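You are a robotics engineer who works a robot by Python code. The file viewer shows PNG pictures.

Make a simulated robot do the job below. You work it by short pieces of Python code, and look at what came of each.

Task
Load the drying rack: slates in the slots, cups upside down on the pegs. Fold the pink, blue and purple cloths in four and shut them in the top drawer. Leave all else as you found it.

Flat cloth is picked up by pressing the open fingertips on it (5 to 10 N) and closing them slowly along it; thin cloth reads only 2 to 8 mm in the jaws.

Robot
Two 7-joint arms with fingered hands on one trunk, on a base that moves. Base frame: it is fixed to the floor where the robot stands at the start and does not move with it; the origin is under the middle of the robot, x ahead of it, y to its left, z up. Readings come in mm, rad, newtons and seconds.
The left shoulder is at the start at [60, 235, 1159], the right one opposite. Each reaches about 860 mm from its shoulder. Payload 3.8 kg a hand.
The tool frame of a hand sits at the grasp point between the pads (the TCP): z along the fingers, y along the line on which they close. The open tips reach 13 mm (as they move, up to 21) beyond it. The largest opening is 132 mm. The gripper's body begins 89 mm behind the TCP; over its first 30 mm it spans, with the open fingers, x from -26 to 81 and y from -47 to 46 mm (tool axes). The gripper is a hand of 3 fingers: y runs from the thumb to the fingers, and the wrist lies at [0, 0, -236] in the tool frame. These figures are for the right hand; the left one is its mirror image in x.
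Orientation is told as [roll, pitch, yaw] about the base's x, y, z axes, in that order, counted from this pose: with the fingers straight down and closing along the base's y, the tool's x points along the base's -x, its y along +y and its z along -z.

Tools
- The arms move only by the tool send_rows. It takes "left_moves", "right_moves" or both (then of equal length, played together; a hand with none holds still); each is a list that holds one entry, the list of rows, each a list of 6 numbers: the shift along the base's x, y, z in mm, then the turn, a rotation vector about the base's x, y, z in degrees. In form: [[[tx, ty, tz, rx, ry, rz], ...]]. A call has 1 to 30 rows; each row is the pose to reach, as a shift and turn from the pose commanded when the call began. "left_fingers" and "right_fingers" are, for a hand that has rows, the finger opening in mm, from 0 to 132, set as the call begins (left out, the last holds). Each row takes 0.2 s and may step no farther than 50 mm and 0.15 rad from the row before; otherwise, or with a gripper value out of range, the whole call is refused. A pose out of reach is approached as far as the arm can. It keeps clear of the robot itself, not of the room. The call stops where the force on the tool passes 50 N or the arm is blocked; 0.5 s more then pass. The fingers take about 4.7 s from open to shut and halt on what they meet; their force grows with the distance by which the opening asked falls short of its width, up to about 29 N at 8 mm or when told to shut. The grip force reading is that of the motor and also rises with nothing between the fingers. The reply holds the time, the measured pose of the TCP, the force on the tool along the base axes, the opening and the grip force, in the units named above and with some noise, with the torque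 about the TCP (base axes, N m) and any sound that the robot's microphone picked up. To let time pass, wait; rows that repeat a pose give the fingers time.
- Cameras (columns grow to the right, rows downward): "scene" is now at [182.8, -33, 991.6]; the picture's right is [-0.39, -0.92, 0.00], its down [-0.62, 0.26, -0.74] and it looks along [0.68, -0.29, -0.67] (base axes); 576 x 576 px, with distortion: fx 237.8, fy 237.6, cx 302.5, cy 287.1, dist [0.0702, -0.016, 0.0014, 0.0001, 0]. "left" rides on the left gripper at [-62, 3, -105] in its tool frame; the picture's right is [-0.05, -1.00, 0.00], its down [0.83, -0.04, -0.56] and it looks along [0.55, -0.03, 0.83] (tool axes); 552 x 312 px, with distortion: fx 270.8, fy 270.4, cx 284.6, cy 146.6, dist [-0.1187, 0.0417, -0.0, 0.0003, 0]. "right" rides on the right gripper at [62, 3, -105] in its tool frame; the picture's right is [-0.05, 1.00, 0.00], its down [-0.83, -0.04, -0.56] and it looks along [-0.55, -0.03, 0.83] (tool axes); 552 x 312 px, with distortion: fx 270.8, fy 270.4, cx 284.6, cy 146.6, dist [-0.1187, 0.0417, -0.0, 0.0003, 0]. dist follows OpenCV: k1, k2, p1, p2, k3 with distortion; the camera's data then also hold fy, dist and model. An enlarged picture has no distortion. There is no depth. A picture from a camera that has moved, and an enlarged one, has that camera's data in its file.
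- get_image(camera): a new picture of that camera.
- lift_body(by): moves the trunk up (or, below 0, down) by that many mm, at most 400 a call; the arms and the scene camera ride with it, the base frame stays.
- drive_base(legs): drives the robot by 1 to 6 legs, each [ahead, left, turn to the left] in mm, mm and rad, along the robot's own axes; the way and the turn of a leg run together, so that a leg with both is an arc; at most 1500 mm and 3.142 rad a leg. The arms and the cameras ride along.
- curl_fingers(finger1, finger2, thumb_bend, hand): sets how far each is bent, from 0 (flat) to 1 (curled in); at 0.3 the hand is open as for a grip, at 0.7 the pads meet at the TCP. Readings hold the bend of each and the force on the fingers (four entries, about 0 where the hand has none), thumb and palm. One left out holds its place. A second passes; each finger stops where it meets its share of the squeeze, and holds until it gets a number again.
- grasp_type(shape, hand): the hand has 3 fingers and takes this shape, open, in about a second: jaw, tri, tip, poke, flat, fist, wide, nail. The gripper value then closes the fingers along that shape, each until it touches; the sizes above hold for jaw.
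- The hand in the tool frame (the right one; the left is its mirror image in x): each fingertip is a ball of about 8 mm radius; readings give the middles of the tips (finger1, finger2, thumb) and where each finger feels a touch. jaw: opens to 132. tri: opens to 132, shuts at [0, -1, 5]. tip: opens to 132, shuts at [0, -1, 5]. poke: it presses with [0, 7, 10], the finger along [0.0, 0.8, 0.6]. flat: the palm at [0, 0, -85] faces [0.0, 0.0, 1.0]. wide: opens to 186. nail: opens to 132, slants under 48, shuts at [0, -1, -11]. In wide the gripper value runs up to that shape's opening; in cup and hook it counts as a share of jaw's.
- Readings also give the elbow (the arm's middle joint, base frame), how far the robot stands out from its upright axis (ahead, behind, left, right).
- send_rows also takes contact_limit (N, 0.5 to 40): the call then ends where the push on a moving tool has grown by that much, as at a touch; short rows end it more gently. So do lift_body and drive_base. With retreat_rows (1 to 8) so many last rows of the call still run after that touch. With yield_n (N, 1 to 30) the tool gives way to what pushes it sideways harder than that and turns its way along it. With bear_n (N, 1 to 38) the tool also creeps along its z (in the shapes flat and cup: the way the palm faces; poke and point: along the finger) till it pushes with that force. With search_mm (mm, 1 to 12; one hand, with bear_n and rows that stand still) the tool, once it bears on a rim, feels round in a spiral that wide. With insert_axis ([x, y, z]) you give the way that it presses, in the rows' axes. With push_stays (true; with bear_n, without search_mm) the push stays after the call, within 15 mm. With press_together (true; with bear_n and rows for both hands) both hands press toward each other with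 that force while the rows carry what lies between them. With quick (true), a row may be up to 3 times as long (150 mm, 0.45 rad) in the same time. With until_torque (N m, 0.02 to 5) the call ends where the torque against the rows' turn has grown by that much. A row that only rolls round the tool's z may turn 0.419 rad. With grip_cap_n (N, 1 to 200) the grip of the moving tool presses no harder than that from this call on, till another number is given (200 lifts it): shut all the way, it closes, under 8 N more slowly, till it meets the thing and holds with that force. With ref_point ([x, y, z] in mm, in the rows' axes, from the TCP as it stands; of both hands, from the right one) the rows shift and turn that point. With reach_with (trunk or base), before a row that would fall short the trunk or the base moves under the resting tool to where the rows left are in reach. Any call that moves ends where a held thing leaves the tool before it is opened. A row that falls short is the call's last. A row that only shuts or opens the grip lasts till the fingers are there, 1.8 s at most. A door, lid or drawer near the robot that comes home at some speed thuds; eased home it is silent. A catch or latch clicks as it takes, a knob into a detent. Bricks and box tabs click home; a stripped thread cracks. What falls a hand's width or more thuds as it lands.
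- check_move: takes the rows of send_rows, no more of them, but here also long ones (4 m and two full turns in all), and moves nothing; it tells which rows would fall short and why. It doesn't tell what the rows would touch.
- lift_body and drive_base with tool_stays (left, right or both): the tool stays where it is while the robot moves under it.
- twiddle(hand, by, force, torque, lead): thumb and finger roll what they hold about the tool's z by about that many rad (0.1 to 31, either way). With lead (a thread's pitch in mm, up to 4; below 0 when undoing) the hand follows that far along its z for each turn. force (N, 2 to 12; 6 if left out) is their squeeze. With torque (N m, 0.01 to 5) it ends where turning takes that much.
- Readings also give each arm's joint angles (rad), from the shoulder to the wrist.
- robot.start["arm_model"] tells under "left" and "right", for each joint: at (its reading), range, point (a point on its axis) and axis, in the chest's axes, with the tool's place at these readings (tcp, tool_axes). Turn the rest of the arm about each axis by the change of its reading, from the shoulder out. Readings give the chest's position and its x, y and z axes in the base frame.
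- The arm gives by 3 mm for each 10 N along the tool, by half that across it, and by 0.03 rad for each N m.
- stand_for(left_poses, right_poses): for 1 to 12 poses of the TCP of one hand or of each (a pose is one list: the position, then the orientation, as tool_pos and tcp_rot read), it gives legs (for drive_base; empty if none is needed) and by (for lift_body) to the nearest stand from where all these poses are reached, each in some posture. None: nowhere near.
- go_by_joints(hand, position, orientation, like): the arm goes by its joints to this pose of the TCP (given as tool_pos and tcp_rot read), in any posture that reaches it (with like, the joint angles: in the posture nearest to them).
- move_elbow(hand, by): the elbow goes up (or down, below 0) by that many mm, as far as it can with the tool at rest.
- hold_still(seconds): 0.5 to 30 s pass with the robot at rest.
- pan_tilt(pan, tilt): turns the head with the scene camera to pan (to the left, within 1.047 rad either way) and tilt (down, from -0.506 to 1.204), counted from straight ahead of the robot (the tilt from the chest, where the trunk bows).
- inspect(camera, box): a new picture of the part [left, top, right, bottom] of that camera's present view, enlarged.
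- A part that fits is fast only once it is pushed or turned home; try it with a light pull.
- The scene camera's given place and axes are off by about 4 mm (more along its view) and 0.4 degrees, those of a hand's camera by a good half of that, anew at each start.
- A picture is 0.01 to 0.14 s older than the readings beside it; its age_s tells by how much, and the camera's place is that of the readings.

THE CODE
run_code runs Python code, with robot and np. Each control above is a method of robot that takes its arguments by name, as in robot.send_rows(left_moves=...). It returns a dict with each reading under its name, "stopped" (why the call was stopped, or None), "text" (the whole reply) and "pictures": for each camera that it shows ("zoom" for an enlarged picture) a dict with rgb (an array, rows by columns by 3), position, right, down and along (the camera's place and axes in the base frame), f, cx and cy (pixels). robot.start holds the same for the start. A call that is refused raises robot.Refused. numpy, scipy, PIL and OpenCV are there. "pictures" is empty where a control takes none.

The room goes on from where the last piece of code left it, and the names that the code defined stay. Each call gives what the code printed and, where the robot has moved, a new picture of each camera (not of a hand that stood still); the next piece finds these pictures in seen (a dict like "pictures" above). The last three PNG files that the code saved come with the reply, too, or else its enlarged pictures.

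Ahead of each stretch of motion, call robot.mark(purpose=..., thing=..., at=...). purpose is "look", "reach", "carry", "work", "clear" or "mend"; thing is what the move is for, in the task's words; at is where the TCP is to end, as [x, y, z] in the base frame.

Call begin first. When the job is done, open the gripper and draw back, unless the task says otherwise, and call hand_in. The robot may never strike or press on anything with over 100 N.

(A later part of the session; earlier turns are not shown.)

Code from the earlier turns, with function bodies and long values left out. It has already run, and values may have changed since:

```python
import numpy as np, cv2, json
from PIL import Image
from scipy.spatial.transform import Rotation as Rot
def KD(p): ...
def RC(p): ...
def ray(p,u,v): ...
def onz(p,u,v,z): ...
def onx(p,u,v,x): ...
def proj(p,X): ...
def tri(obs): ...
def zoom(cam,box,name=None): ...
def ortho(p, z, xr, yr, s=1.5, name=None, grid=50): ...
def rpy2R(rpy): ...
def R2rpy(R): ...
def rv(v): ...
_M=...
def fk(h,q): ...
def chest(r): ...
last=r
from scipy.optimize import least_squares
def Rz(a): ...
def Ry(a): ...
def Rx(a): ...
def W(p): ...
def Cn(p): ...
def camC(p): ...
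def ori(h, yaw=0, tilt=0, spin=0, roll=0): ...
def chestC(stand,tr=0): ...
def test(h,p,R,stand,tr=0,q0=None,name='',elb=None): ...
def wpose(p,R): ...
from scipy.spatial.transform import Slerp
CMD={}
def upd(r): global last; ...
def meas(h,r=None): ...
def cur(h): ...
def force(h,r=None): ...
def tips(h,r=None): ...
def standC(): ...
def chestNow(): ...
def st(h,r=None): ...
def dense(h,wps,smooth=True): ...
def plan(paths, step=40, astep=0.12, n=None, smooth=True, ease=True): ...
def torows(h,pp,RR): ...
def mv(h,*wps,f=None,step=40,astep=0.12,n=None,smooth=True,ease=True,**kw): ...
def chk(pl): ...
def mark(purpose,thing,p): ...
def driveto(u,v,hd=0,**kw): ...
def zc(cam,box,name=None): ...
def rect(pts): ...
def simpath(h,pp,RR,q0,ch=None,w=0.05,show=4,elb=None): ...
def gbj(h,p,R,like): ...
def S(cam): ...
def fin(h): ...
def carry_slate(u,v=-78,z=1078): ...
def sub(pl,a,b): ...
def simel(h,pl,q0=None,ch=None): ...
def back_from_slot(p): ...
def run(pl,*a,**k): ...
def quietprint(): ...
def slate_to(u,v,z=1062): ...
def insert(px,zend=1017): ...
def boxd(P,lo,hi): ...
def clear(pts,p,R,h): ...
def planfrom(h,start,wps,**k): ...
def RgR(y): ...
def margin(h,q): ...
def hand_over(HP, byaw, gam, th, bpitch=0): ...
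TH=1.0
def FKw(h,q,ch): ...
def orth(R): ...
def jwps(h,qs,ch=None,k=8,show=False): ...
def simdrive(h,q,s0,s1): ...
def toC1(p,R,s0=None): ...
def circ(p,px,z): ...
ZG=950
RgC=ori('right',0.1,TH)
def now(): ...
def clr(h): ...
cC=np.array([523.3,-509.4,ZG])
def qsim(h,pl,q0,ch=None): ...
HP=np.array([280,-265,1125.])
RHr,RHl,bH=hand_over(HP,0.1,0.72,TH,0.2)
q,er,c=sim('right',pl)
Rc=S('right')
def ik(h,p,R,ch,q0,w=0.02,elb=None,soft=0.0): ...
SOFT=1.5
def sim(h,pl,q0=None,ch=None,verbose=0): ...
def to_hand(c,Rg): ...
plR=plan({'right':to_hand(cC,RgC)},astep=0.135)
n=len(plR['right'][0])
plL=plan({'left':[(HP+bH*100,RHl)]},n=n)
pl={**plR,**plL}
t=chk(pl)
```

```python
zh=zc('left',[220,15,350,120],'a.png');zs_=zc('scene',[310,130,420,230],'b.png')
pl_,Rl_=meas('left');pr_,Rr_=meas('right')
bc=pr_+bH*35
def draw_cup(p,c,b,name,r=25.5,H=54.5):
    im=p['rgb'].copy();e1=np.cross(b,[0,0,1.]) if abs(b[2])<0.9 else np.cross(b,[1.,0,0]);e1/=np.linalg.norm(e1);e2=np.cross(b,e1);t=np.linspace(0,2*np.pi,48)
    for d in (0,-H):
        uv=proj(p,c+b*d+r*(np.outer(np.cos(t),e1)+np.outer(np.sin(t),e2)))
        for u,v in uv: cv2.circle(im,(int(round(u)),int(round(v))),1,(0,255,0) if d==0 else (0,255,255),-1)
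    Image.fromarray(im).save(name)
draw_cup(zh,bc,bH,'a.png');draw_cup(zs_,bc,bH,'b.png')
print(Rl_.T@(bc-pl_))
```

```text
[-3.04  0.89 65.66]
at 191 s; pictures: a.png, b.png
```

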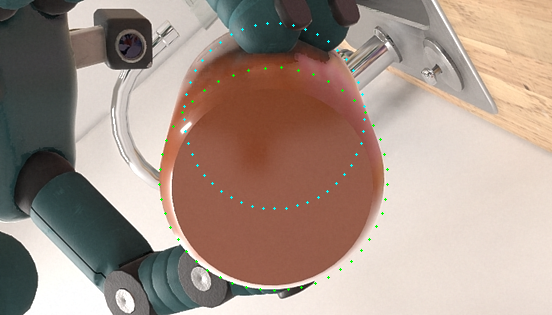

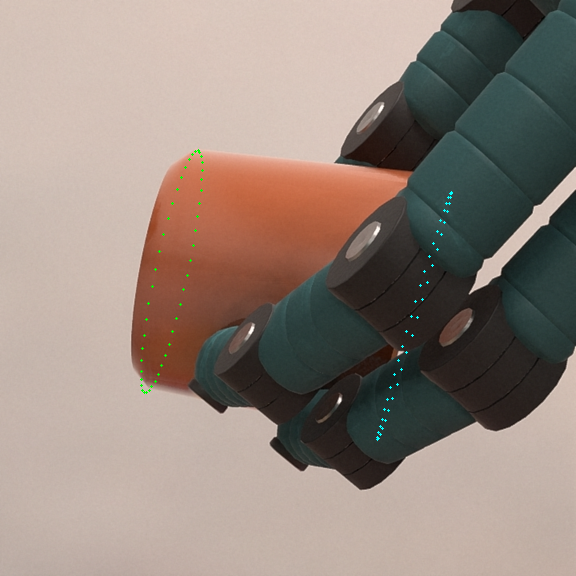

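```python
CMD.clear()
pT=pl_+Rl_@np.array([-2.5,1.2,75.0])
mark('reach','cup',pT)
r=mv('left',(pT,RHl),step=22)
r=mv('left',(None,None),n=1,hold=3,f=35,grip_cap_n=12);fin('left');st('right');fin('right')
zs_=zc('scene',[290,110,420,240],'b.png')
```

```text
left p [ 275.9 -242.  1130.1] z [ 0.09 -0.97 -0.2 ] y [-0.64 -0.22  0.73] F [-0.6  0.   0.3] M [ 0.07 -0.01  0.1 ] open 74.9 grip 0.1 elbow [ -34.   53. 1232.] q [ 1.67  0.74 -1.59  1.11  0.11  1.13  0.72] stop None
   left joints allow a turn about the tool's z of: [4.189, -2.618]
left p [ 276.  -241.5 1129.8] z [ 0.1  -0.97 -0.2 ] y [-0.64 -0.22  0.73] F [ 0.6 -0.2  0.2] M [0.04 0.01 0.08] open 43.9 grip 12.1 elbow [ -34.   54. 1232.] q [ 1.67  0.74 -1.59  1.11  0.11  1.13  0.72] stop None
   left joints allow a turn about the tool's z of: [4.189, -2.618]
[6.1, 3.4, 0.1, 0.1, 10.7, 0.1] [[-11.8, 31.1, 5.1], [11.8, 26.9, 5.0], [0.5, -29.7, 3.3]] [[-11.1, 25.6, 3.9], [9.1, 21.0, 4.8], [-1.1, -24.3, 3.6]]
right p [ 277.9 -266.2 1124. ] z [ 0.48  0.72 -0.5 ] y [-0.76  0.05 -0.65] F [-1.3 -0.8 -0.7] M [ 0.17 -0.05  0.04] open 45.9 grip 12.0 elbow [ 145. -725. 1318.] q [ 1.89  1.29 -1.65  2.22  0.77 -0.62 -1.12] stop None
[5.0, 6.0, 0.0, 0.1, 9.7, 0.0] [[12.3, 30.3, 5.1], [-12.2, 31.0, 5.5], [0.3, -30.5, 3.8]] [[11.1, 23.4, 2.9], [-10.4, 26.5, 6.5], [-1.0, -24.8, 1.9]]
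at 194 s; pictures: scene, left, b.png
```

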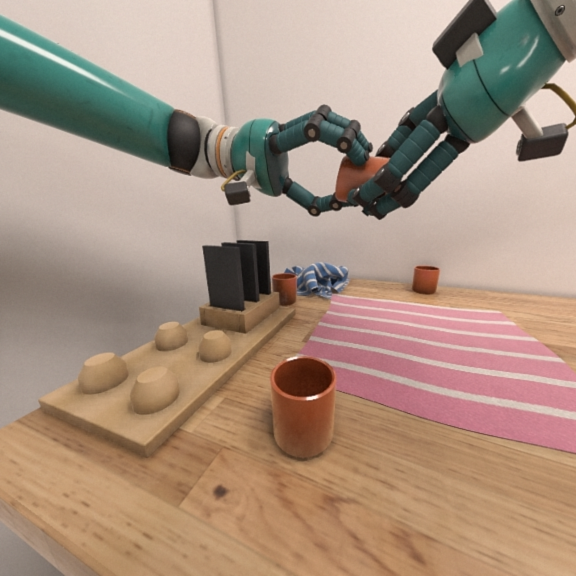

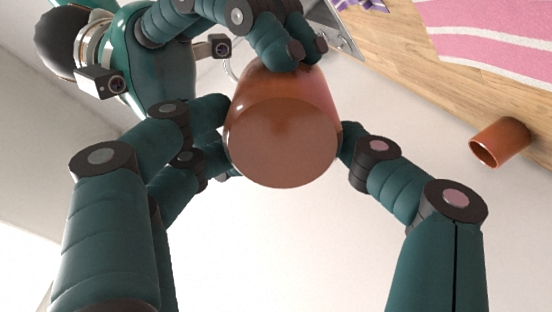

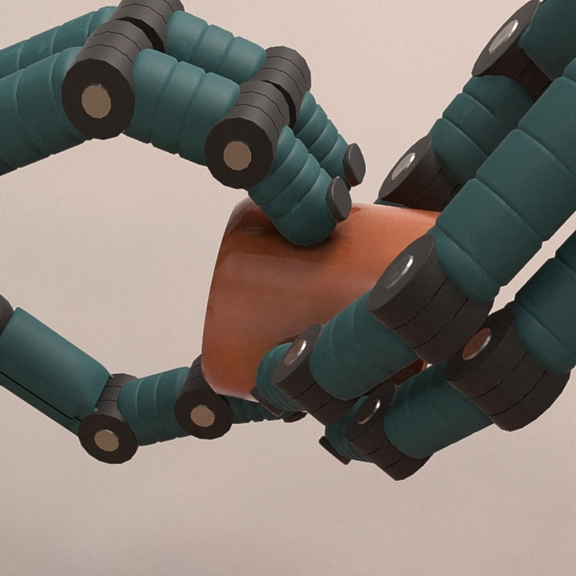

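```python
r=mv('right',(None,None),n=1,hold=2,f=76);st('left');fin('left')
PEG={'RL':np.array([162,-39.]),'RR':np.array([162,-109.]),'FL':np.array([86,-40.]),'FR':np.array([86,-109.])}
def to_peg(pg,yaw,z=1022):
    p,R=cur('left');Rp=ori('left',yaw);s_=Slerp([0,1],Rot.from_matrix([R,Rp]))
    return [(p+bH*25+[-8,0,0],s_(0.05).as_matrix()),([(p[0]+2*pg[0])/3-10,(p[1]+pg[1])/2,1115],s_(0.55).as_matrix()),([pg[0]-3,pg[1]-8,1060],s_(0.95).as_matrix()),([*pg,z],Rp)]
def to_cup(c,Rg,back=75):
    p,R=cur('right');s_=Slerp([0,1],Rot.from_matrix([R,Rg]));pre=c-Rg[:,2]*back+[0,0,8]
    return [(p-R[:,2]*30-bH*25,s_(0.05).as_matrix()),((p+pre)/2*[1,1,0]+[-10,-40,1100],s_(0.55).as_matrix()),(pre-Rg[:,2]*25+[0,0,15],s_(0.93).as_matrix()),(pre,Rg)]
cB=np.array([561.3,-373.6,ZG]);RgB=ori('right',0.3,TH)
pl=plan({'left':to_peg(PEG['RL'],-np.pi),'right':to_cup(cB,RgB)},astep=0.135)
sim('left',pl,verbose=2);sim('right',pl,verbose=3);chk(pl);
```

```text
right p [ 278.1 -266.2 1123.9] z [ 0.48  0.72 -0.5 ] y [-0.76  0.05 -0.65] F [-0.2 -1.  -0.9] M [ 0.16 -0.01  0.05] open 74.6 grip 0.1 elbow [ 145. -725. 1318.] q [ 1.89  1.29 -1.65  2.22  0.77 -0.62 -1.12] stop None
   right joints allow a turn about the tool's z of: [5.934, -3.142]
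left p [ 275.8 -241.3 1129.9] z [ 0.1  -0.97 -0.2 ] y [-0.64 -0.22  0.73] F [-0.3  0.3  0.3] M [ 0.05 -0.01  0.06] open 43.6 grip 11.9 elbow [ -34.   54. 1232.] q [ 1.67  0.74 -1.59  1.11  0.11  1.13  0.72] stop None
[6.6, 3.2, 0.0, 0.0, 10.7, 0.1] [[-11.8, 31.1, 5.1], [11.8, 26.9, 5.0], [0.5, -29.7, 3.3]] [[-10.8, 25.2, 4.7], [8.6, 20.7, 4.7], [-0.3, -24.0, 3.9]]
   0 [ 1.69  0.78 -1.6   1.14  0.1   1.12  0.74] [ -41.   60. 1238.] 54 slates e0
   2 [ 1.78  0.9  -1.69  1.27  0.03  1.06  0.86] [ -66.   80. 1274.] 42 wall e0
   4 [ 1.92  0.99 -1.81  1.41 -0.07  0.99  1.01] [ -91.   87. 1314.] 35 wall e0
   6 [ 2.07  1.04 -1.94  1.53 -0.18  0.94  1.18] [-111.   84. 1350.] 38 wall e0
   8 [ 2.21  1.05 -2.07  1.6  -0.29  0.93  1.34] [-125.   73. 1381.] 49 wall e0
   10 [ 2.33  1.02 -2.2   1.63 -0.39  0.95  1.48] [-132.   57. 1406.] 65 wall e0
   12 [ 2.39  0.99 -2.3   1.64 -0.51  0.99  1.61] [-132.   44. 1420.] 78 wall e0
   14 [ 2.38  0.94 -2.32  1.64 -0.68  1.03  1.78] [-119.   34. 1418.] 88 wall e0
   16 [ 2.29  0.87 -2.31  1.63 -0.81  1.01  1.91] [ -93.   29. 1398.] 49 slates e0
left rows 17 err 0.0 clear 35 wall @4 min margin 0.24 J3 maxstep 0.09 end [ 2.29  0.87 -2.31  1.63 -0.81  1.01  1.91] [ -93.   29. 1398.]
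   0 [ 1.93  1.36 -1.68  2.27  0.82 -0.61 -1.2 ] [ 131. -744. 1324.] 45 bottletop e0
   3 [ 2.09  1.47 -1.83  2.28  1.06 -0.61 -1.73] [ 103. -770. 1344.] 67 bottletop e0
   6 [ 2.14  1.4  -1.95  2.13  1.15 -0.63 -2.2 ] [ 111. -751. 1354.] 70 bottletop e0
   9 [ 2.14  1.3  -2.04  1.99  1.09 -0.64 -2.52] [ 125. -726. 1358.] 69 bottletop e0
   12 [ 2.09  1.21 -2.12  1.87  0.88 -0.63 -2.7 ] [ 142. -702. 1348.] 61 bottletop e0
   15 [ 1.97  1.05 -2.21  1.7   0.54 -0.63 -2.72] [ 169. -658. 1319.] 49 bottletop e0
right rows 17 err 0.0 clear 45 bottletop @0 min margin 0.20 J4 maxstep 0.19 end [ 1.93  1.01 -2.22  1.65  0.48 -0.63 -2.71] [ 176. -646. 1308.]
every row is in reach
left fingertips at the last pose, as now bent (base frame): [[611.0, 53.0, 1009.0], [635.0, 54.0, 1009.0], [631.0, 112.0, 1009.0]]
right fingertips at the last pose, as now bent (base frame): [[928.0, -361.0, 1000.0], [915.0, -363.0, 980.0], [907.0, -270.0, 991.0]]
at 196 s; pictures: scene, right
```

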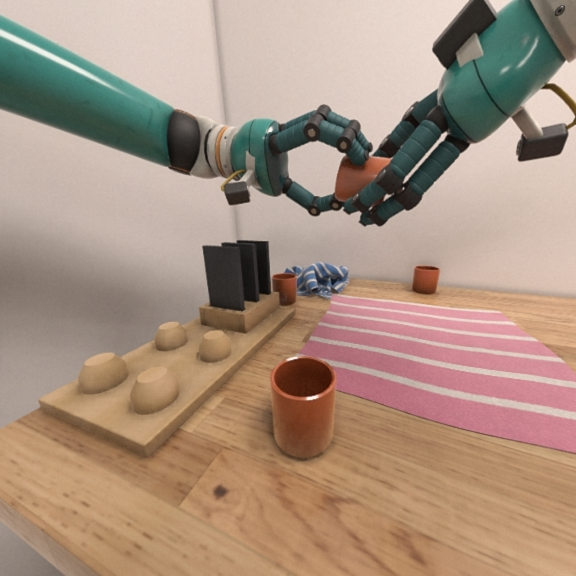

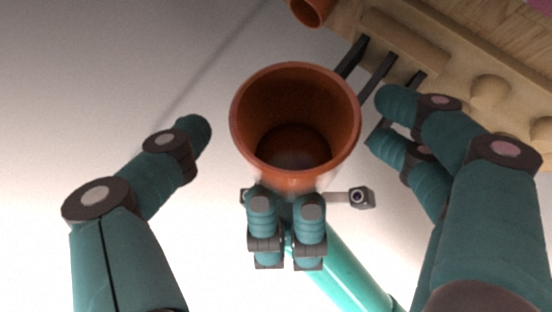

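```python
pl=plan({'left':to_peg(PEG['RL']+[4,0],-np.pi),'right':to_cup(cB,RgB)},astep=0.135)
mark('carry','cup',[166,-39,970])
r=run(pl,{'right':80});fin('left');clr('left');clr('right')
zs_=zc('scene',[120,230,240,360],'a.png');zh=zc('left',[190,40,380,210],'b.png')
```

```text
left p [ 166.9  -38.7 1022.7] z [ 0.01  0.   -1.  ] y [ 0.01 -1.   -0.  ] F [-0.5 -0.3 -0.7] M [ 0.04 -0.07  0.01] open 43.6 grip 12.3 elbow [ -95.   47. 1382.] q [ 2.22  0.92 -2.18  1.62 -0.92  1.08  1.99] stop None
right p [ 502.5 -392.1 1001. ] z [ 0.81  0.24 -0.53] y [ 0.29 -0.96 -0.  ] F [-0.2 -0.9 -0.9] M [-0.01  0.02  0.13] open 77.5 grip 0.1 elbow [ 177. -651. 1302.] q [ 1.91  1.02 -2.17  1.65  0.47 -0.66 -2.73] stop None
   left joints allow a turn about the tool's z of: [5.061, -1.222] | right joints allow a turn about the tool's z of: [6.283, -0.698]
[6.8, 3.4, 0.1, 0.0, 10.5, 0.0] [[-11.8, 31.1, 5.1], [11.8, 26.9, 5.0], [0.5, -29.7, 3.3]] [[-11.0, 24.2, 5.4], [8.3, 20.8, 5.6], [0.0, -24.0, 3.7]]
left clear (np.float64(47.588867231259414), 'slates')
right clear (np.float64(41.574328352288774), 'bottletop')
at 199 s; pictures: scene, right, left, a.png, b.png
```

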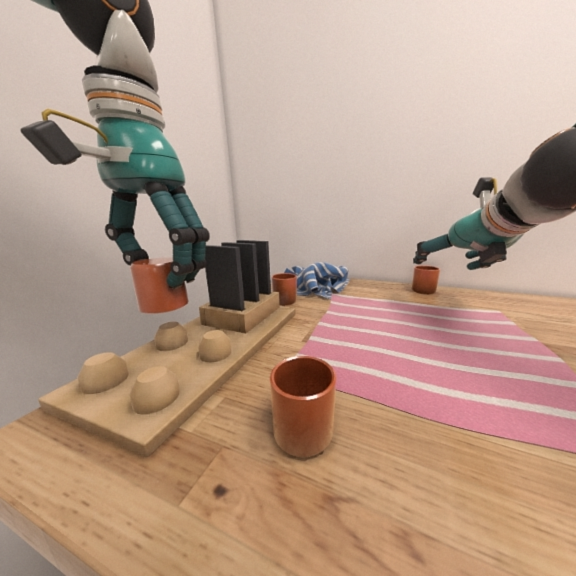

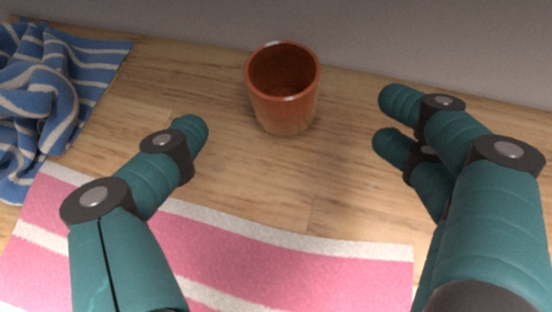

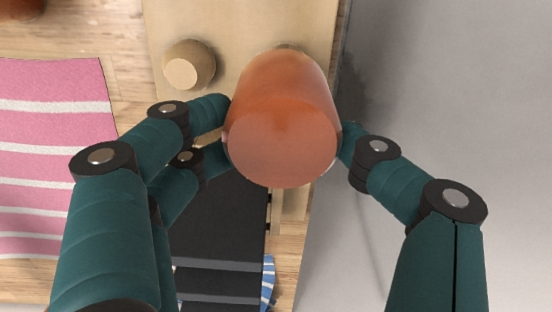

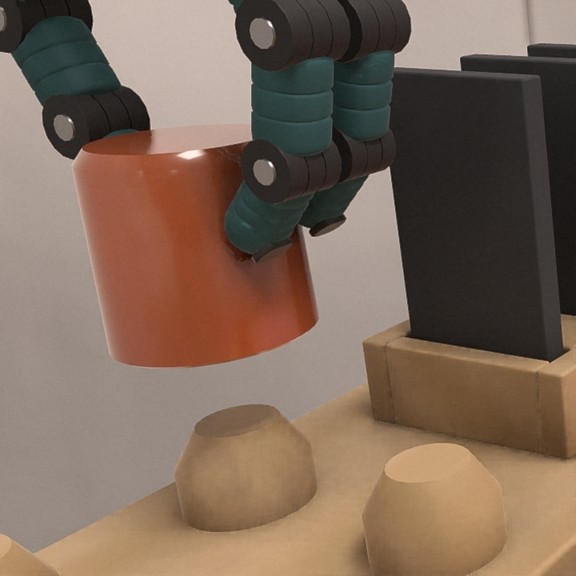

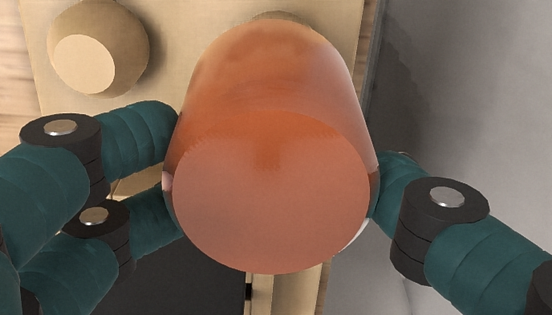

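```python
def circ_r(p,px,z,r):
    P=np.array([onz(p,*uv,z)[:2] for uv in px]);c0=circ(p,px,z)[0]
    o=least_squares(lambda c:np.linalg.norm(P-c,axis=1)-r,c0);return o.x,np.abs(o.fun).max().round(1)
rr=onz(zh,84,63,953.5);print('RR',rr)
for z in (1031,1034,1037): print('bottom',z,circ(zh,[(172,190),(272,108),(371,190),(272,274),(200,135),(345,135)],z))
for z in (978,981): print('rim',z,circ_r(zh,[(212,54),(240,27),(275,19),(310,29),(340,60)],z,25.4))
print('scene rim',circ_r(zs_,[(110,357),(150,366),(200,365),(270,350),(317,320)],980,25.4),'peg',onz(zs_,237,420,953.5),onz(zs_,428,463,953.5))
```

```text
RR [ 166.96 -108.49  953.5 ]
bottom 1031 (array([169.34, -39.6 ]), np.float64(23.68297834467509))
bottom 1034 (array([167.27, -39.72]), np.float64(22.9397886476665))
bottom 1037 (array([165.19, -39.83]), np.float64(22.196598950657542))
rim 978 (array([166.61, -39.5 ]), np.float64(0.9))
rim 981 (array([165.95, -39.56]), np.float64(1.0))
scene rim (array([165.51, -35.67]), np.float64(1.2)) peg [164.08 -39.17 953.5 ] [ 163.5  -109.47  953.5 ]
at 199 s; pictures: none, as the robot has not moved
```

```python
CMD.clear();p,R=meas('left');Rp=ori('left',-np.pi)
r=mv('left',(p+[0.5,0.5,-24],Rp),n=2,quiet=True)
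r=mv('left',([p[0]+0.5,p[1]+0.5,962],Rp),n=7,ease=False,contact_limit=5);fin('left')
zs_=zc('scene',[120,260,240,370],'a.png')
```

```text
left joints allow a turn about the tool's z of: [5.061, -1.222]
left p [168.3 -38.1 971.5] z [-0. -0. -1.] y [-0. -1.  0.] F [-0.2  0.1 -0.7] M [-0.   -0.04  0.01] open 43.6 grip 12.2 elbow [ -77.   48. 1357.] q [ 2.13  0.88 -2.2   1.62 -0.96  0.99  1.99] stop stopped in row 7 (left hand): the force on the tool changed by as much as was asked; the commanded pose now lies on the row's line, as far along as the tool got
   left joints allow a turn about the tool's z of: [5.061, -1.222] | stopped in row 7 (left hand): the force on the tool changed by as much as was asked; the commanded pose now lies on the row's line, as far along as the tool got
[6.2, 4.4, 0.1, 0.0, 10.9, 0.1] [[-11.8, 31.1, 5.1], [11.8, 26.9, 5.0], [0.5, -29.7, 3.3]] [[-10.6, 25.5, 5.0], [9.0, 21.7, 5.3], [-0.3, -23.6, 4.3]]
at 203 s; pictures: scene, left, a.png
```

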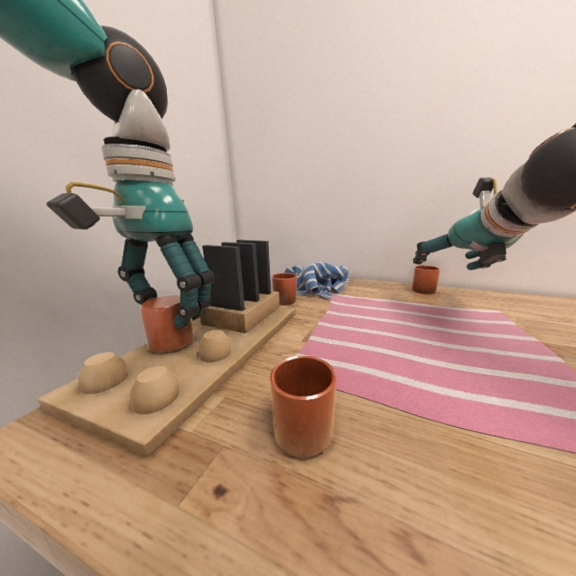

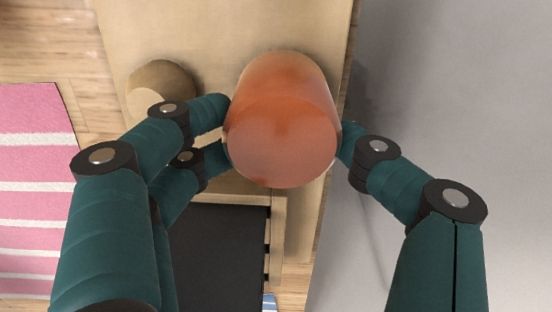

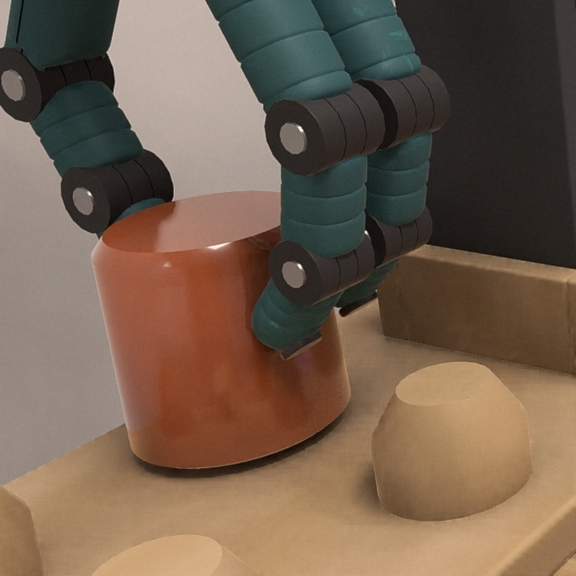

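```python
p,R=meas('left');CMD.clear()
r=mv('left',(p+[0,0,-2],Rp),n=1,quiet=True)
mark('clear','cup',p+[0,0,60])
r=mv('left',(None,None),n=1,hold=1,f=66)
zr_=zc('right',[200,20,370,150],'a.png')
```

```text
left joints allow a turn about the tool's z of: [5.061, -1.222]
left p [167.8 -38.4 965.4] z [ 0. -0. -1.] y [ 0. -1.  0.] F [-0.2 -0.6 -0.4] M [ 0.11 -0.02  0.01] open 65.0 grip 0.1 elbow [ -75.   48. 1354.] q [ 2.12  0.87 -2.2   1.62 -0.97  0.98  2.01] stop None
   left joints allow a turn about the tool's z of: [5.061, -1.222]
at 205 s; pictures: scene, left, a.png
```

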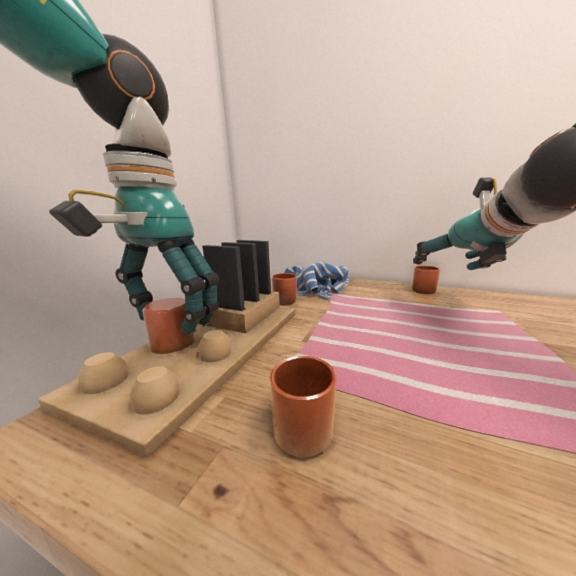

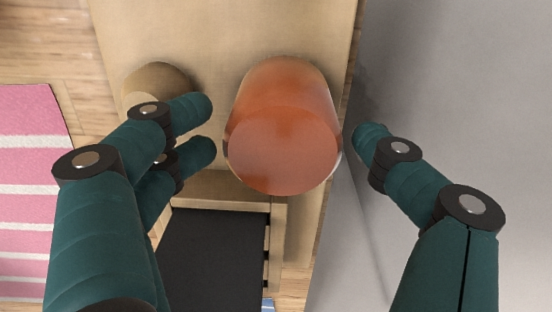

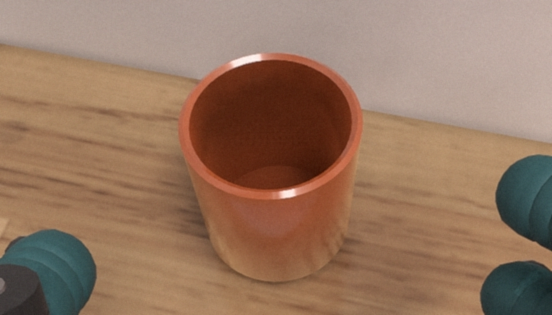

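```python
def take_cup(c2,Rg,thing='cup'):
    CMD.clear();c=np.array([*c2,ZG]);p,R=meas('left')
    pl=plan({'right':[(c,Rg)],'left':[(p+[-3,0,70],R)]},step=22)
    q,er,cl=sim('right',pl)
    if cl<8 or er>2: print('not run');return False
    mark('reach',thing,c);r=run(pl)
    p,R=cur('left');s_=Slerp([0,1],Rot.from_matrix([R,RHl]));w=HP+bH*100
    plL=plan({'left':[([p[0]+15,(p[1]+w[1])/2,1105],s_(0.4).as_matrix()),(w,RHl)]},astep=0.14)
    n=len(plL['left'][0]);q,er,cl=sim('left',plL)
    if cl<12 or er>2: print('left not run');return False
    plR=plan({'right':[(None,None)]},n=n)
    r=run({**plL,**plR},{'right':35,'left':74},grip_cap_n=12);fin('right')
    if last['right_grasp_force']<8: print('no grip');return False
    pl=plan({'right':to_hand(cur('right')[0],Rg)},astep=0.135);q,er,cl=sim('right',pl)
    if cl<10 or er>2: print('carry not run');return False
    mark('carry',thing,HP);r=run(pl);fin('right');clr('right');return True
def look_cup():
    global zh,zs_,pl_,Rl_
    zh=zc('left',[220,15,350,120]);zs_=zc('scene',[310,130,420,230])
    pl_,Rl_=meas('left');pr_,Rr_=meas('right');b=Rr_@RHr.T@bH;bc=pr_+b*37
    draw_cup(zh,bc,b,'a.png');draw_cup(zs_,bc,b,'b.png');print(Rl_.T@(bc-pl_));return Rl_.T@(bc-pl_)
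c2,rad=circ(zr_,[(179,125),(272,53),(362,122),(270,199)],969.5);print(c2,rad)
if take_cup(c2,RgB): off=look_cup()
```

```text
[ 563.37 -371.91] 25.724540541992447
right rows 5 err 0.0 clear 41 counter @4 min margin 0.28 J7 maxstep 0.11 end [ 1.79  0.8  -2.23  1.25  0.52 -0.45 -2.71] [ 195. -593. 1255.]
right p [ 563.2 -371.4  960.7] z [ 0.81  0.25 -0.53] y [ 0.29 -0.96  0.  ] F [-0.1 -1.1 -0.8] M [-0.    0.02  0.16] open 77.5 grip 0.0 elbow [ 194. -601. 1256.] q [ 1.78  0.83 -2.18  1.27  0.52 -0.47 -2.76] stop None
left p [ 164.5  -38.4 1036.1] z [ 0. -0. -1.] y [ 0.01 -1.    0.  ] F [-0.2 -0.2  0.2] M [ 0.04 -0.02  0.  ] open 65.0 grip 0.1 elbow [ -99.   49. 1384.] q [ 2.23  0.94 -2.16  1.62 -0.91  1.12  1.98] stop None
   left joints allow a turn about the tool's z of: [5.061, -1.222] | right joints allow a turn about the tool's z of: [6.283, -0.698]
left rows 12 err 0.0 clear 6 wall @7 min margin 0.44 J3 maxstep 0.16 end [ 1.58  0.81 -1.39  0.98 -0.07  1.32  0.82] [ -51.   75. 1213.]
left not run
at 207 s; pictures: scene, right, left
```

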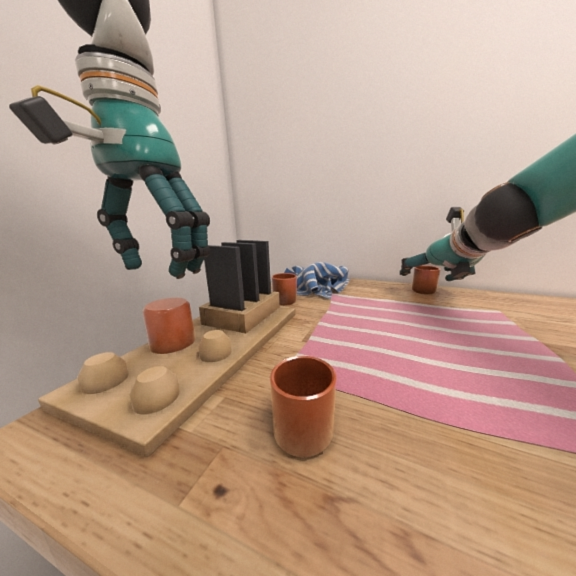

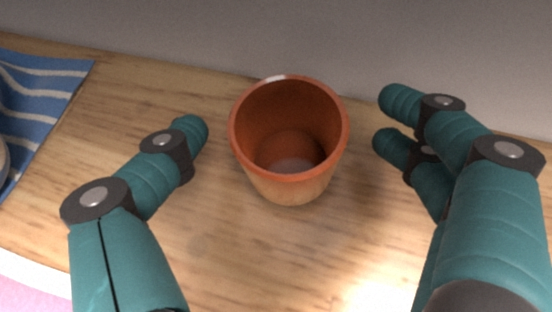

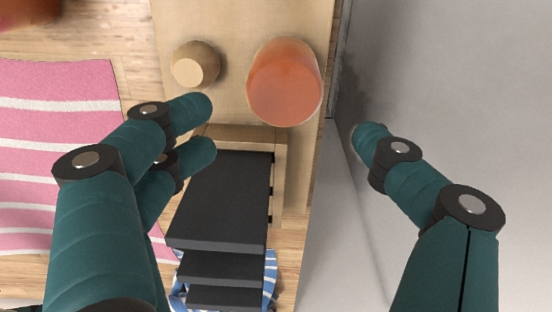

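```python
CMD.clear();p,R=cur('left');s_=Slerp([0,1],Rot.from_matrix([R,RHl]));w=HP+bH*100
print(last['chest position'],last['trunk travel left (down, up)'])
for mid in [([205,-170,1115],0.35),([215,-190,1130],0.45),([230,-170,1125],0.4)]:
    plL=plan({'left':[([p[0],p[1]-25,1085],s_(0.05).as_matrix()),(mid[0],s_(mid[1]).as_matrix()),(w,RHl)]},astep=0.14);sim('left',plL)
```

```text
[171.5, -196.6, 1184.9] [-484.0, -2.0]
left rows 13 err 0.0 clear 27 wall @9 min margin 0.43 J3 maxstep 0.14 end [ 1.55  0.8  -1.32  0.98 -0.13  1.32  0.85] [ -51.   76. 1205.]
left rows 13 err 0.0 clear 29 wall @9 min margin 0.43 J3 maxstep 0.14 end [ 1.54  0.8  -1.31  0.98 -0.14  1.32  0.85] [ -51.   76. 1204.]
left rows 13 err 0.0 clear 35 wall @9 min margin 0.43 J3 maxstep 0.13 end [ 1.55  0.8  -1.32  0.98 -0.13  1.32  0.85] [ -51.   76. 1205.]
at 207 s; pictures: none, as the robot has not moved
```

```python
def left_back():
    p,R=cur('left');s_=Slerp([0,1],Rot.from_matrix([R,RHl]))
    return [([p[0],p[1]-25,1085],s_(0.05).as_matrix()),([230,-170,1125],s_(0.4).as_matrix()),(HP+bH*100,RHl)]
def finish_take(c2,Rg):
    c=np.array([*c2,ZG]);CMD.clear()
    if np.linalg.norm(meas('right')[0]-c)>3.5: mv('right',(c,Rg),n=1)
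    plL=plan({'left':left_back()},astep=0.14)
    n=len(plL['left'][0]);q,er,cl=sim('left',plL)
    if cl<12 or er>2: print('left not run');return False
    plR=plan({'right':[(None,None)]},n=n)
    r=run({**plL,**plR},{'right':35,'left':74},grip_cap_n=12);fin('right')
    if last['right_grasp_force']<8: print('no grip');return False
    pl=plan({'right':to_hand(cur('right')[0],Rg)},astep=0.135);q,er,cl=sim('right',pl)
    if cl<10 or er>2: print('carry not run');return False
    mark('carry','cup',HP);r=run(pl);fin('right');clr('right');return True
if finish_take(c2,RgB): off=look_cup()
```

```text
right p [ 564.6 -372.2  950.1] z [ 0.81  0.25 -0.54] y [ 0.3  -0.96  0.  ] F [-0.1 -0.9 -0.8] M [-0.    0.03  0.14] open 77.5 grip 0.0 elbow [ 196. -598. 1249.] q [ 1.76  0.82 -2.18  1.25  0.52 -0.46 -2.76] stop None
   right joints allow a turn about the tool's z of: [6.283, -0.698]
left rows 13 err 0.0 clear 35 wall @9 min margin 0.43 J3 maxstep 0.13 end [ 1.55  0.8  -1.32  0.99 -0.13  1.32  0.85] [ -51.   76. 1205.]
left p [ 268.2 -168.3 1146. ] z [ 0.09 -0.97 -0.21] y [-0.65 -0.22  0.72] F [-0.3  0.1  0. ] M [ 0.01 -0.02  0.06] open 73.9 grip 0.0 elbow [ -52.   76. 1207.] q [ 1.55  0.81 -1.32  0.99 -0.14  1.33  0.84] stop None
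right p [ 564.  -372.2  950.6] z [ 0.81  0.25 -0.54] y [ 0.29 -0.96 -0.  ] F [ 0.  -0.8 -0.8] M [-0.    0.02  0.13] open 45.2 grip 12.2 elbow [ 196. -599. 1250.] q [ 1.76  0.82 -2.18  1.25  0.52 -0.46 -2.76] stop None
   left joints allow a turn about the tool's z of: [4.189, -2.443] | right joints allow a turn about the tool's z of: [6.283, -0.698]
[4.5, 5.5, 0.0, 0.1, 10.4, 0.1] [[11.9, 28.8, 5.9], [-12.4, 31.3, 5.9], [-0.3, -30.6, 4.3]] [[9.2, 24.7, 2.3], [-11.4, 24.6, 5.0], [0.2, -25.2, 3.9]]
right rows 18 err 0.0 clear 40 bottletop @17 min margin 0.24 J3 maxstep 0.17 end [ 1.91  1.28 -1.66  2.21  0.8  -0.64 -1.13] [ 146. -721. 1321.]
right p [ 279.  -265.4 1122.1] z [ 0.49  0.72 -0.49] y [-0.75  0.06 -0.65] F [-0.  -1.1 -1.4] M [0.12 0.03 0.08] open 45.2 grip 12.1 elbow [ 150. -727. 1304.] q [ 1.82  1.28 -1.58  2.23  0.76 -0.66 -1.14] stop None
   right joints allow a turn about the tool's z of: [5.934, -3.142]
[4.4, 5.7, 0.1, 0.0, 10.1, 0.0] [[11.9, 28.8, 5.9], [-12.4, 31.3, 5.9], [-0.3, -30.6, 4.3]] [[9.8, 24.2, 2.2], [-10.7, 25.3, 4.7], [0.1, -24.2, 4.6]]
right clear (np.float64(28.05383362684603), 'bottletop')
[-0.52 -2.03 63.78]
at 214 s; pictures: scene, right, left, a.png, b.png
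```

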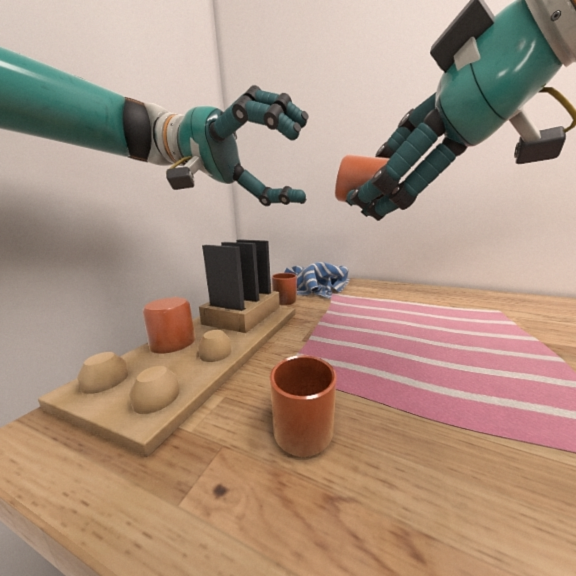

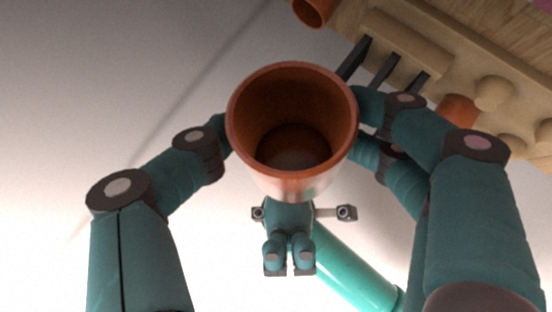

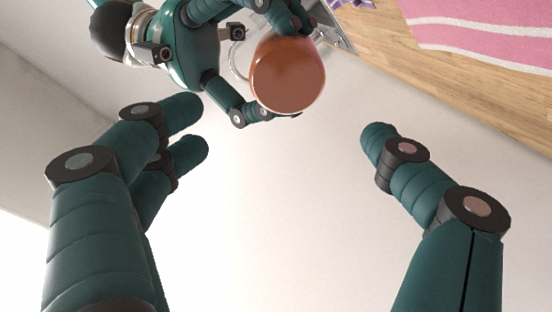

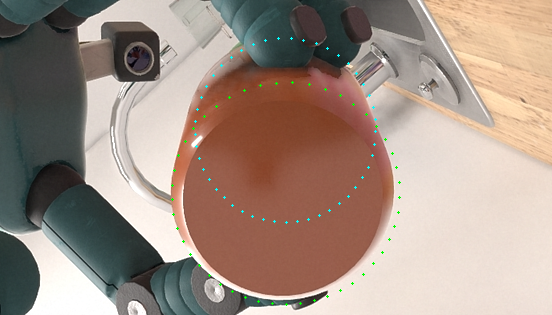

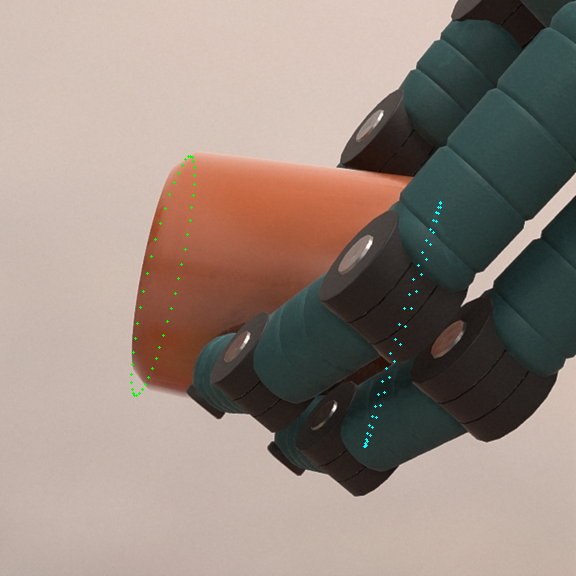

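```python
def swap(off,dx=-3.0):
    CMD.clear();pT=pl_+Rl_@(off+[dx,0.8,11.5]);mark('reach','cup',pT)
    r=mv('left',(pT,RHl),step=22,quiet=True)
    r=mv('left',(None,None),n=1,hold=3,f=35,grip_cap_n=12);fin('left')
    if last['left_grasp_force']>9 and 40<last['left_opening']<50:
        r=mv('right',(None,None),n=1,hold=2,f=76,quiet=True);fin('left');return True
    return False
ok=swap(off)
cD=np.array([390,-99,ZG])
for y,th in [(1.45,1.0),(1.3,1.0),(1.45,0.85),(1.2,0.85),(1.57,0.75)]:
    Rg=ori('right',y,th);pl=plan({'right':to_cup(cD,Rg)+[(cD,Rg)]},astep=0.135);print(y,th,end=' ');q,er,c=sim('right',pl)
    p2=planfrom('right',(cD,Rg),to_hand(cD,Rg),astep=0.135);sim('right',p2,q)
```

```text
left joints allow a turn about the tool's z of: [4.189, -2.618]
left p [ 274.2 -240.9 1126.5] z [ 0.1  -0.98 -0.2 ] y [-0.64 -0.21  0.74] F [ 0.1 -0.3  0.1] M [ 0.02 -0.03  0.05] open 44.2 grip 12.0 elbow [ -39.   62. 1195.] q [ 1.54  0.74 -1.32  1.12 -0.16  1.12  0.87] stop None
   left joints allow a turn about the tool's z of: [4.189, -2.618]
[5.4, 4.5, 0.0, 0.0, 10.1, 0.0] [[-12.1, 29.8, 4.5], [12.3, 28.2, 4.8], [-0.1, -30.1, 3.5]] [[-10.5, 24.0, 4.9], [9.8, 24.4, 4.8], [-1.0, -23.7, 3.7]]
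   right joints allow a turn about the tool's z of: [5.934, -3.142]
[5.4, 4.4, 0.1, 0.0, 10.1, 0.0] [[-12.1, 29.8, 4.5], [12.3, 28.2, 4.8], [-0.1, -30.1, 3.5]] [[-10.3, 23.4, 5.7], [8.8, 23.5, 5.4], [-1.4, -23.9, 3.8]]
1.45 1.0 right rows 24 err 0.0 clear 26 bottletop @16 min margin 0.18 J4 maxstep 0.15 end [ 1.57  0.53 -1.67  0.91 -0.37  0.45 -2.75] [ 191. -519. 1174.]
right rows 23 err 0.0 clear 33 bottletop @14 min margin 0.30 J7 maxstep 0.11 end [ 1.88  1.28 -1.63  2.21  0.81 -0.65 -1.15] [ 147. -722. 1316.]
1.3 1.0 right rows 24 err 0.0 clear 34 bottletop @0 min margin 0.18 J4 maxstep 0.16 end [ 1.68  0.56 -1.88  1.08 -0.16  0.19 -2.71] [ 192. -518. 1206.]
right rows 22 err 0.0 clear 29 bottletop @21 min margin 0.30 J4 maxstep 0.10 end [ 1.82  1.28 -1.55  2.21  0.83 -0.68 -1.19] [ 150. -725. 1305.]
1.45 0.85 right rows 24 err 0.0 clear 34 bottletop @0 min margin 0.18 J4 maxstep 0.15 end [ 1.75  0.44 -2.01  0.83 -0.1   0.53 -2.73] [ 181. -481. 1215.]
right rows 23 err 0.0 clear 37 bottletop @22 min margin 0.30 J4 maxstep 0.11 end [ 1.88  1.28 -1.63  2.21  0.81 -0.65 -1.15] [ 147. -722. 1316.]
1.2 0.85 right rows 23 err 0.0 clear 35 bottletop @0 min margin 0.19 J4 maxstep 0.16 end [ 1.91  0.42 -2.27  1.07  0.26  0.19 -2.69] [ 170. -466. 1263.]
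right rows 22 err 0.0 clear 36 bottletop @21 min margin 0.26 J3 maxstep 0.11 end [ 1.88  1.28 -1.62  2.21  0.81 -0.65 -1.15] [ 148. -723. 1315.]
1.57 0.75 right rows 25 err 0.0 clear 34 bottletop @0 min margin 0.19 J4 maxstep 0.17 end [ 1.73  0.31 -2.06  0.51 -0.1   0.83 -2.76] [ 166. -444. 1196.]
right rows 24 err 0.0 clear 41 bottletop @23 min margin 0.27 J7 maxstep 0.13 end [ 1.92  1.28 -1.67  2.21  0.79 -0.63 -1.12] [ 146. -721. 1322.]
at 219 s; pictures: scene, right, left
```

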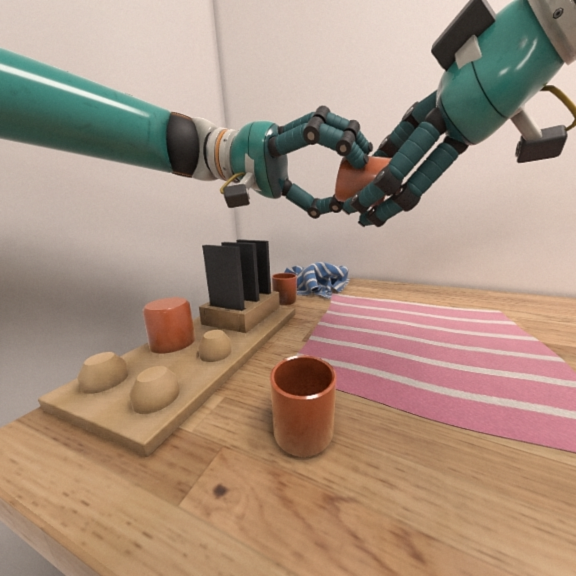

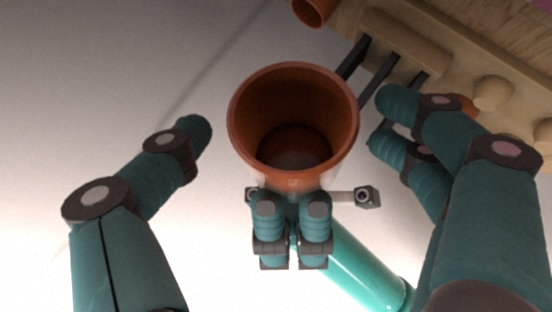

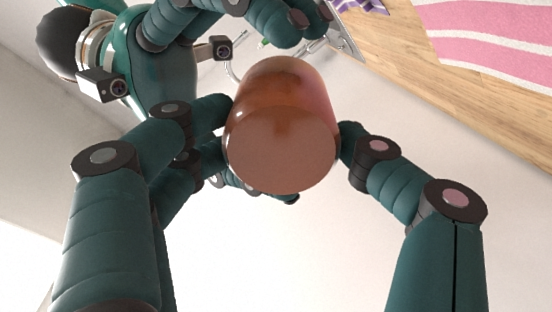

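```python
RgD=ori('right',1.45,TH);YP=-np.pi+0.6
pl=plan({'left':to_peg(np.array([168,-108.]),YP),'right':to_cup(cD,RgD)},astep=0.135)
a_=sim('left',pl);b_=sim('right',pl);t=chk(pl)
print('hands gap',min(np.linalg.norm(pl['left'][0][i]-pl['right'][0][i]) for i in range(3,len(pl['left'][0]))))
if a_[2]>15 and b_[2]>15 and 'fall short' not in t:
    mark('carry','cup',[168,-108,970])
    r=run(pl,{'right':76});fin('left');clr('left');clr('right')
    zh=zc('left',[190,0,380,210],'b.png');zr_=zc('right',[200,20,370,150],'a.png');zs_=zc('scene',[150,240,270,380],'c.png')
```

```text
left rows 22 err 0.0 clear 12 wall @5 min margin 0.27 J3 maxstep 0.11 end [ 2.35  0.73 -2.29  1.66 -0.74  0.96  2.62] [ -72.  -14. 1410.]
right rows 22 err 0.0 clear 26 bottletop @16 min margin 0.18 J4 maxstep 0.12 end [ 1.67  0.79 -1.76  1.24 -0.3   0.39 -2.74] [ 198. -589. 1230.]
every row is in reach
left fingertips at the last pose, as now bent (base frame): [[626.0, -19.0, 1017.0], [647.0, -7.0, 1017.0], [609.0, 40.0, 1017.0]]
right fingertips at the last pose, as now bent (base frame): [[874.0, -74.0, 1001.0], [870.0, -86.0, 981.0], [783.0, -55.0, 991.0]]
hands gap 107.30576644679724
at 219 s; pictures: scene
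```

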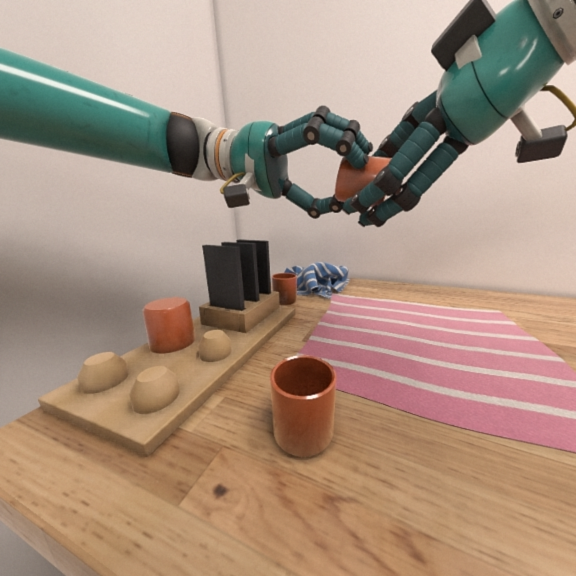

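```python
def to_peg(pg,yaw,z=1022):
    p,R=cur('left');Rp=ori('left',yaw);s_=Slerp([0,1],Rot.from_matrix([R,Rp]))
    return [(p+bH*25+[-4,0,0],s_(0.08).as_matrix()),([232,-195,1112],s_(0.6).as_matrix()),([pg[0]+5,pg[1]-20,1085],s_(0.95).as_matrix()),([*pg,z],Rp)]
pl=plan({'left':to_peg(np.array([168,-108.]),YP),'right':to_cup(cD,RgD)},astep=0.135)
a_=sim('left',pl);b_=sim('right',pl);t=chk(pl)
print('hands gap',[round(np.linalg.norm(pl['left'][0][i]-pl['right'][0][i])) for i in range(len(pl['left'][0]))])
def handpts(h,p,R,op):
    sx=-1 if h=='left' else 1;w=op/2+8
    L=[[x,w+dy,z] for x in (-12,12) for dy,z in ((0,5),(12,-18),(24,-48),(5,-85))]+[[0,-w-dy,z] for dy,z in ((0,5),(12,-18),(24,-48),(5,-85))]+[[0,0,-120],[0,0,-170],[0,0,-236],[sx*66,0,-108]]
    rr=np.array([10,13,15,15]*3+[48,40,48,22]);return np.array(L)@R.T+p,rr
def handgap(pl,ol,or_):
    out=[]
    for i in range(len(pl['left'][0])):
        A,ra=handpts('left',pl['left'][0][i],pl['left'][1][i],ol);B,rb=handpts('right',pl['right'][0][i],pl['right'][1][i],or_)
        out.append(round((np.linalg.norm(A[:,None]-B[None],axis=2)-ra[:,None]-rb[None]).min()))
    return out
g_=handgap(pl,46,76);print(g_)
if a_[2]>15 and b_[2]>15 and 'fall short' not in t and min(g_)>8:
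    mark('carry','cup',[168,-108,970])
    r=run(pl,{'right':76});fin('left');clr('left');clr('right')
    zh=zc('left',[190,0,380,210],'b.png');zr_=zc('right',[200,20,370,150],'a.png');zs_=zc('scene',[150,240,270,380],'c.png')
```

```text
left rows 22 err 0.0 clear 28 wall @4 min margin 0.26 J3 maxstep 0.11 end [ 2.36  0.73 -2.31  1.66 -0.72  0.96  2.61] [ -72.  -16. 1411.]
right rows 22 err 0.0 clear 25 bottletop @15 min margin 0.18 J4 maxstep 0.12 end [ 1.67  0.79 -1.76  1.24 -0.3   0.39 -2.73] [ 198. -589. 1229.]
every row is in reach
left fingertips at the last pose, as now bent (base frame): [[626.0, -19.0, 1017.0], [647.0, -7.0, 1017.0], [609.0, 40.0, 1017.0]]
right fingertips at the last pose, as now bent (base frame): [[874.0, -74.0, 1001.0], [870.0, -86.0, 981.0], [783.0, -55.0, 991.0]]
hands gap [59, 96, 99, 99, 98, 96, 94, 93, 93, 96, 100, 107, 117, 132, 149, 168, 186, 203, 215, 223, 223, 222]
[35, 64, 62, 58, 53, 47, 41, 37, 34, 33, 29, 28, 30, 34, 41, 53, 65, 78, 89, 96, 93, 89]
left p [ 169.7 -107.4 1021.8] z [ 0.02 -0.   -1.  ] y [ 0.57 -0.82  0.01] F [-0.4 -0.2 -0.8] M [ 0.04 -0.07  0.  ] open 43.9 grip 11.8 elbow [ -73.  -30. 1422.] q [ 2.4   0.69 -2.39  1.67 -0.65  0.89  2.57] stop None
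right p [ 383.9 -160.5  999.5] z [ 0.12  0.84 -0.53] y [ 0.99 -0.13  0.01] F [-0.2 -0.8 -0.2] M [ 0.12 -0.   -0.06] open 74.2 grip 0.1 elbow [ 197. -590. 1228.] q [ 1.66  0.79 -1.75  1.25 -0.32  0.36 -2.73] stop None
   left joints allow a turn about the tool's z of: [5.934, -0.524] | right joints allow a turn about the tool's z of: [6.283, -0.698]
[5.7, 4.6, 0.0, 0.1, 10.0, 0.1] [[-12.1, 29.8, 4.5], [12.3, 28.2, 4.8], [-0.1, -30.1, 3.5]] [[-10.3, 24.5, 5.0], [8.8, 23.7, 5.2], [-0.7, -23.6, 4.3]]
left clear (np.float64(46.073748134818345), 'slates')
right clear (np.float64(42.98131173357713), 'bottletop')
at 225 s; pictures: scene, right, left, b.png, a.png, c.png
```

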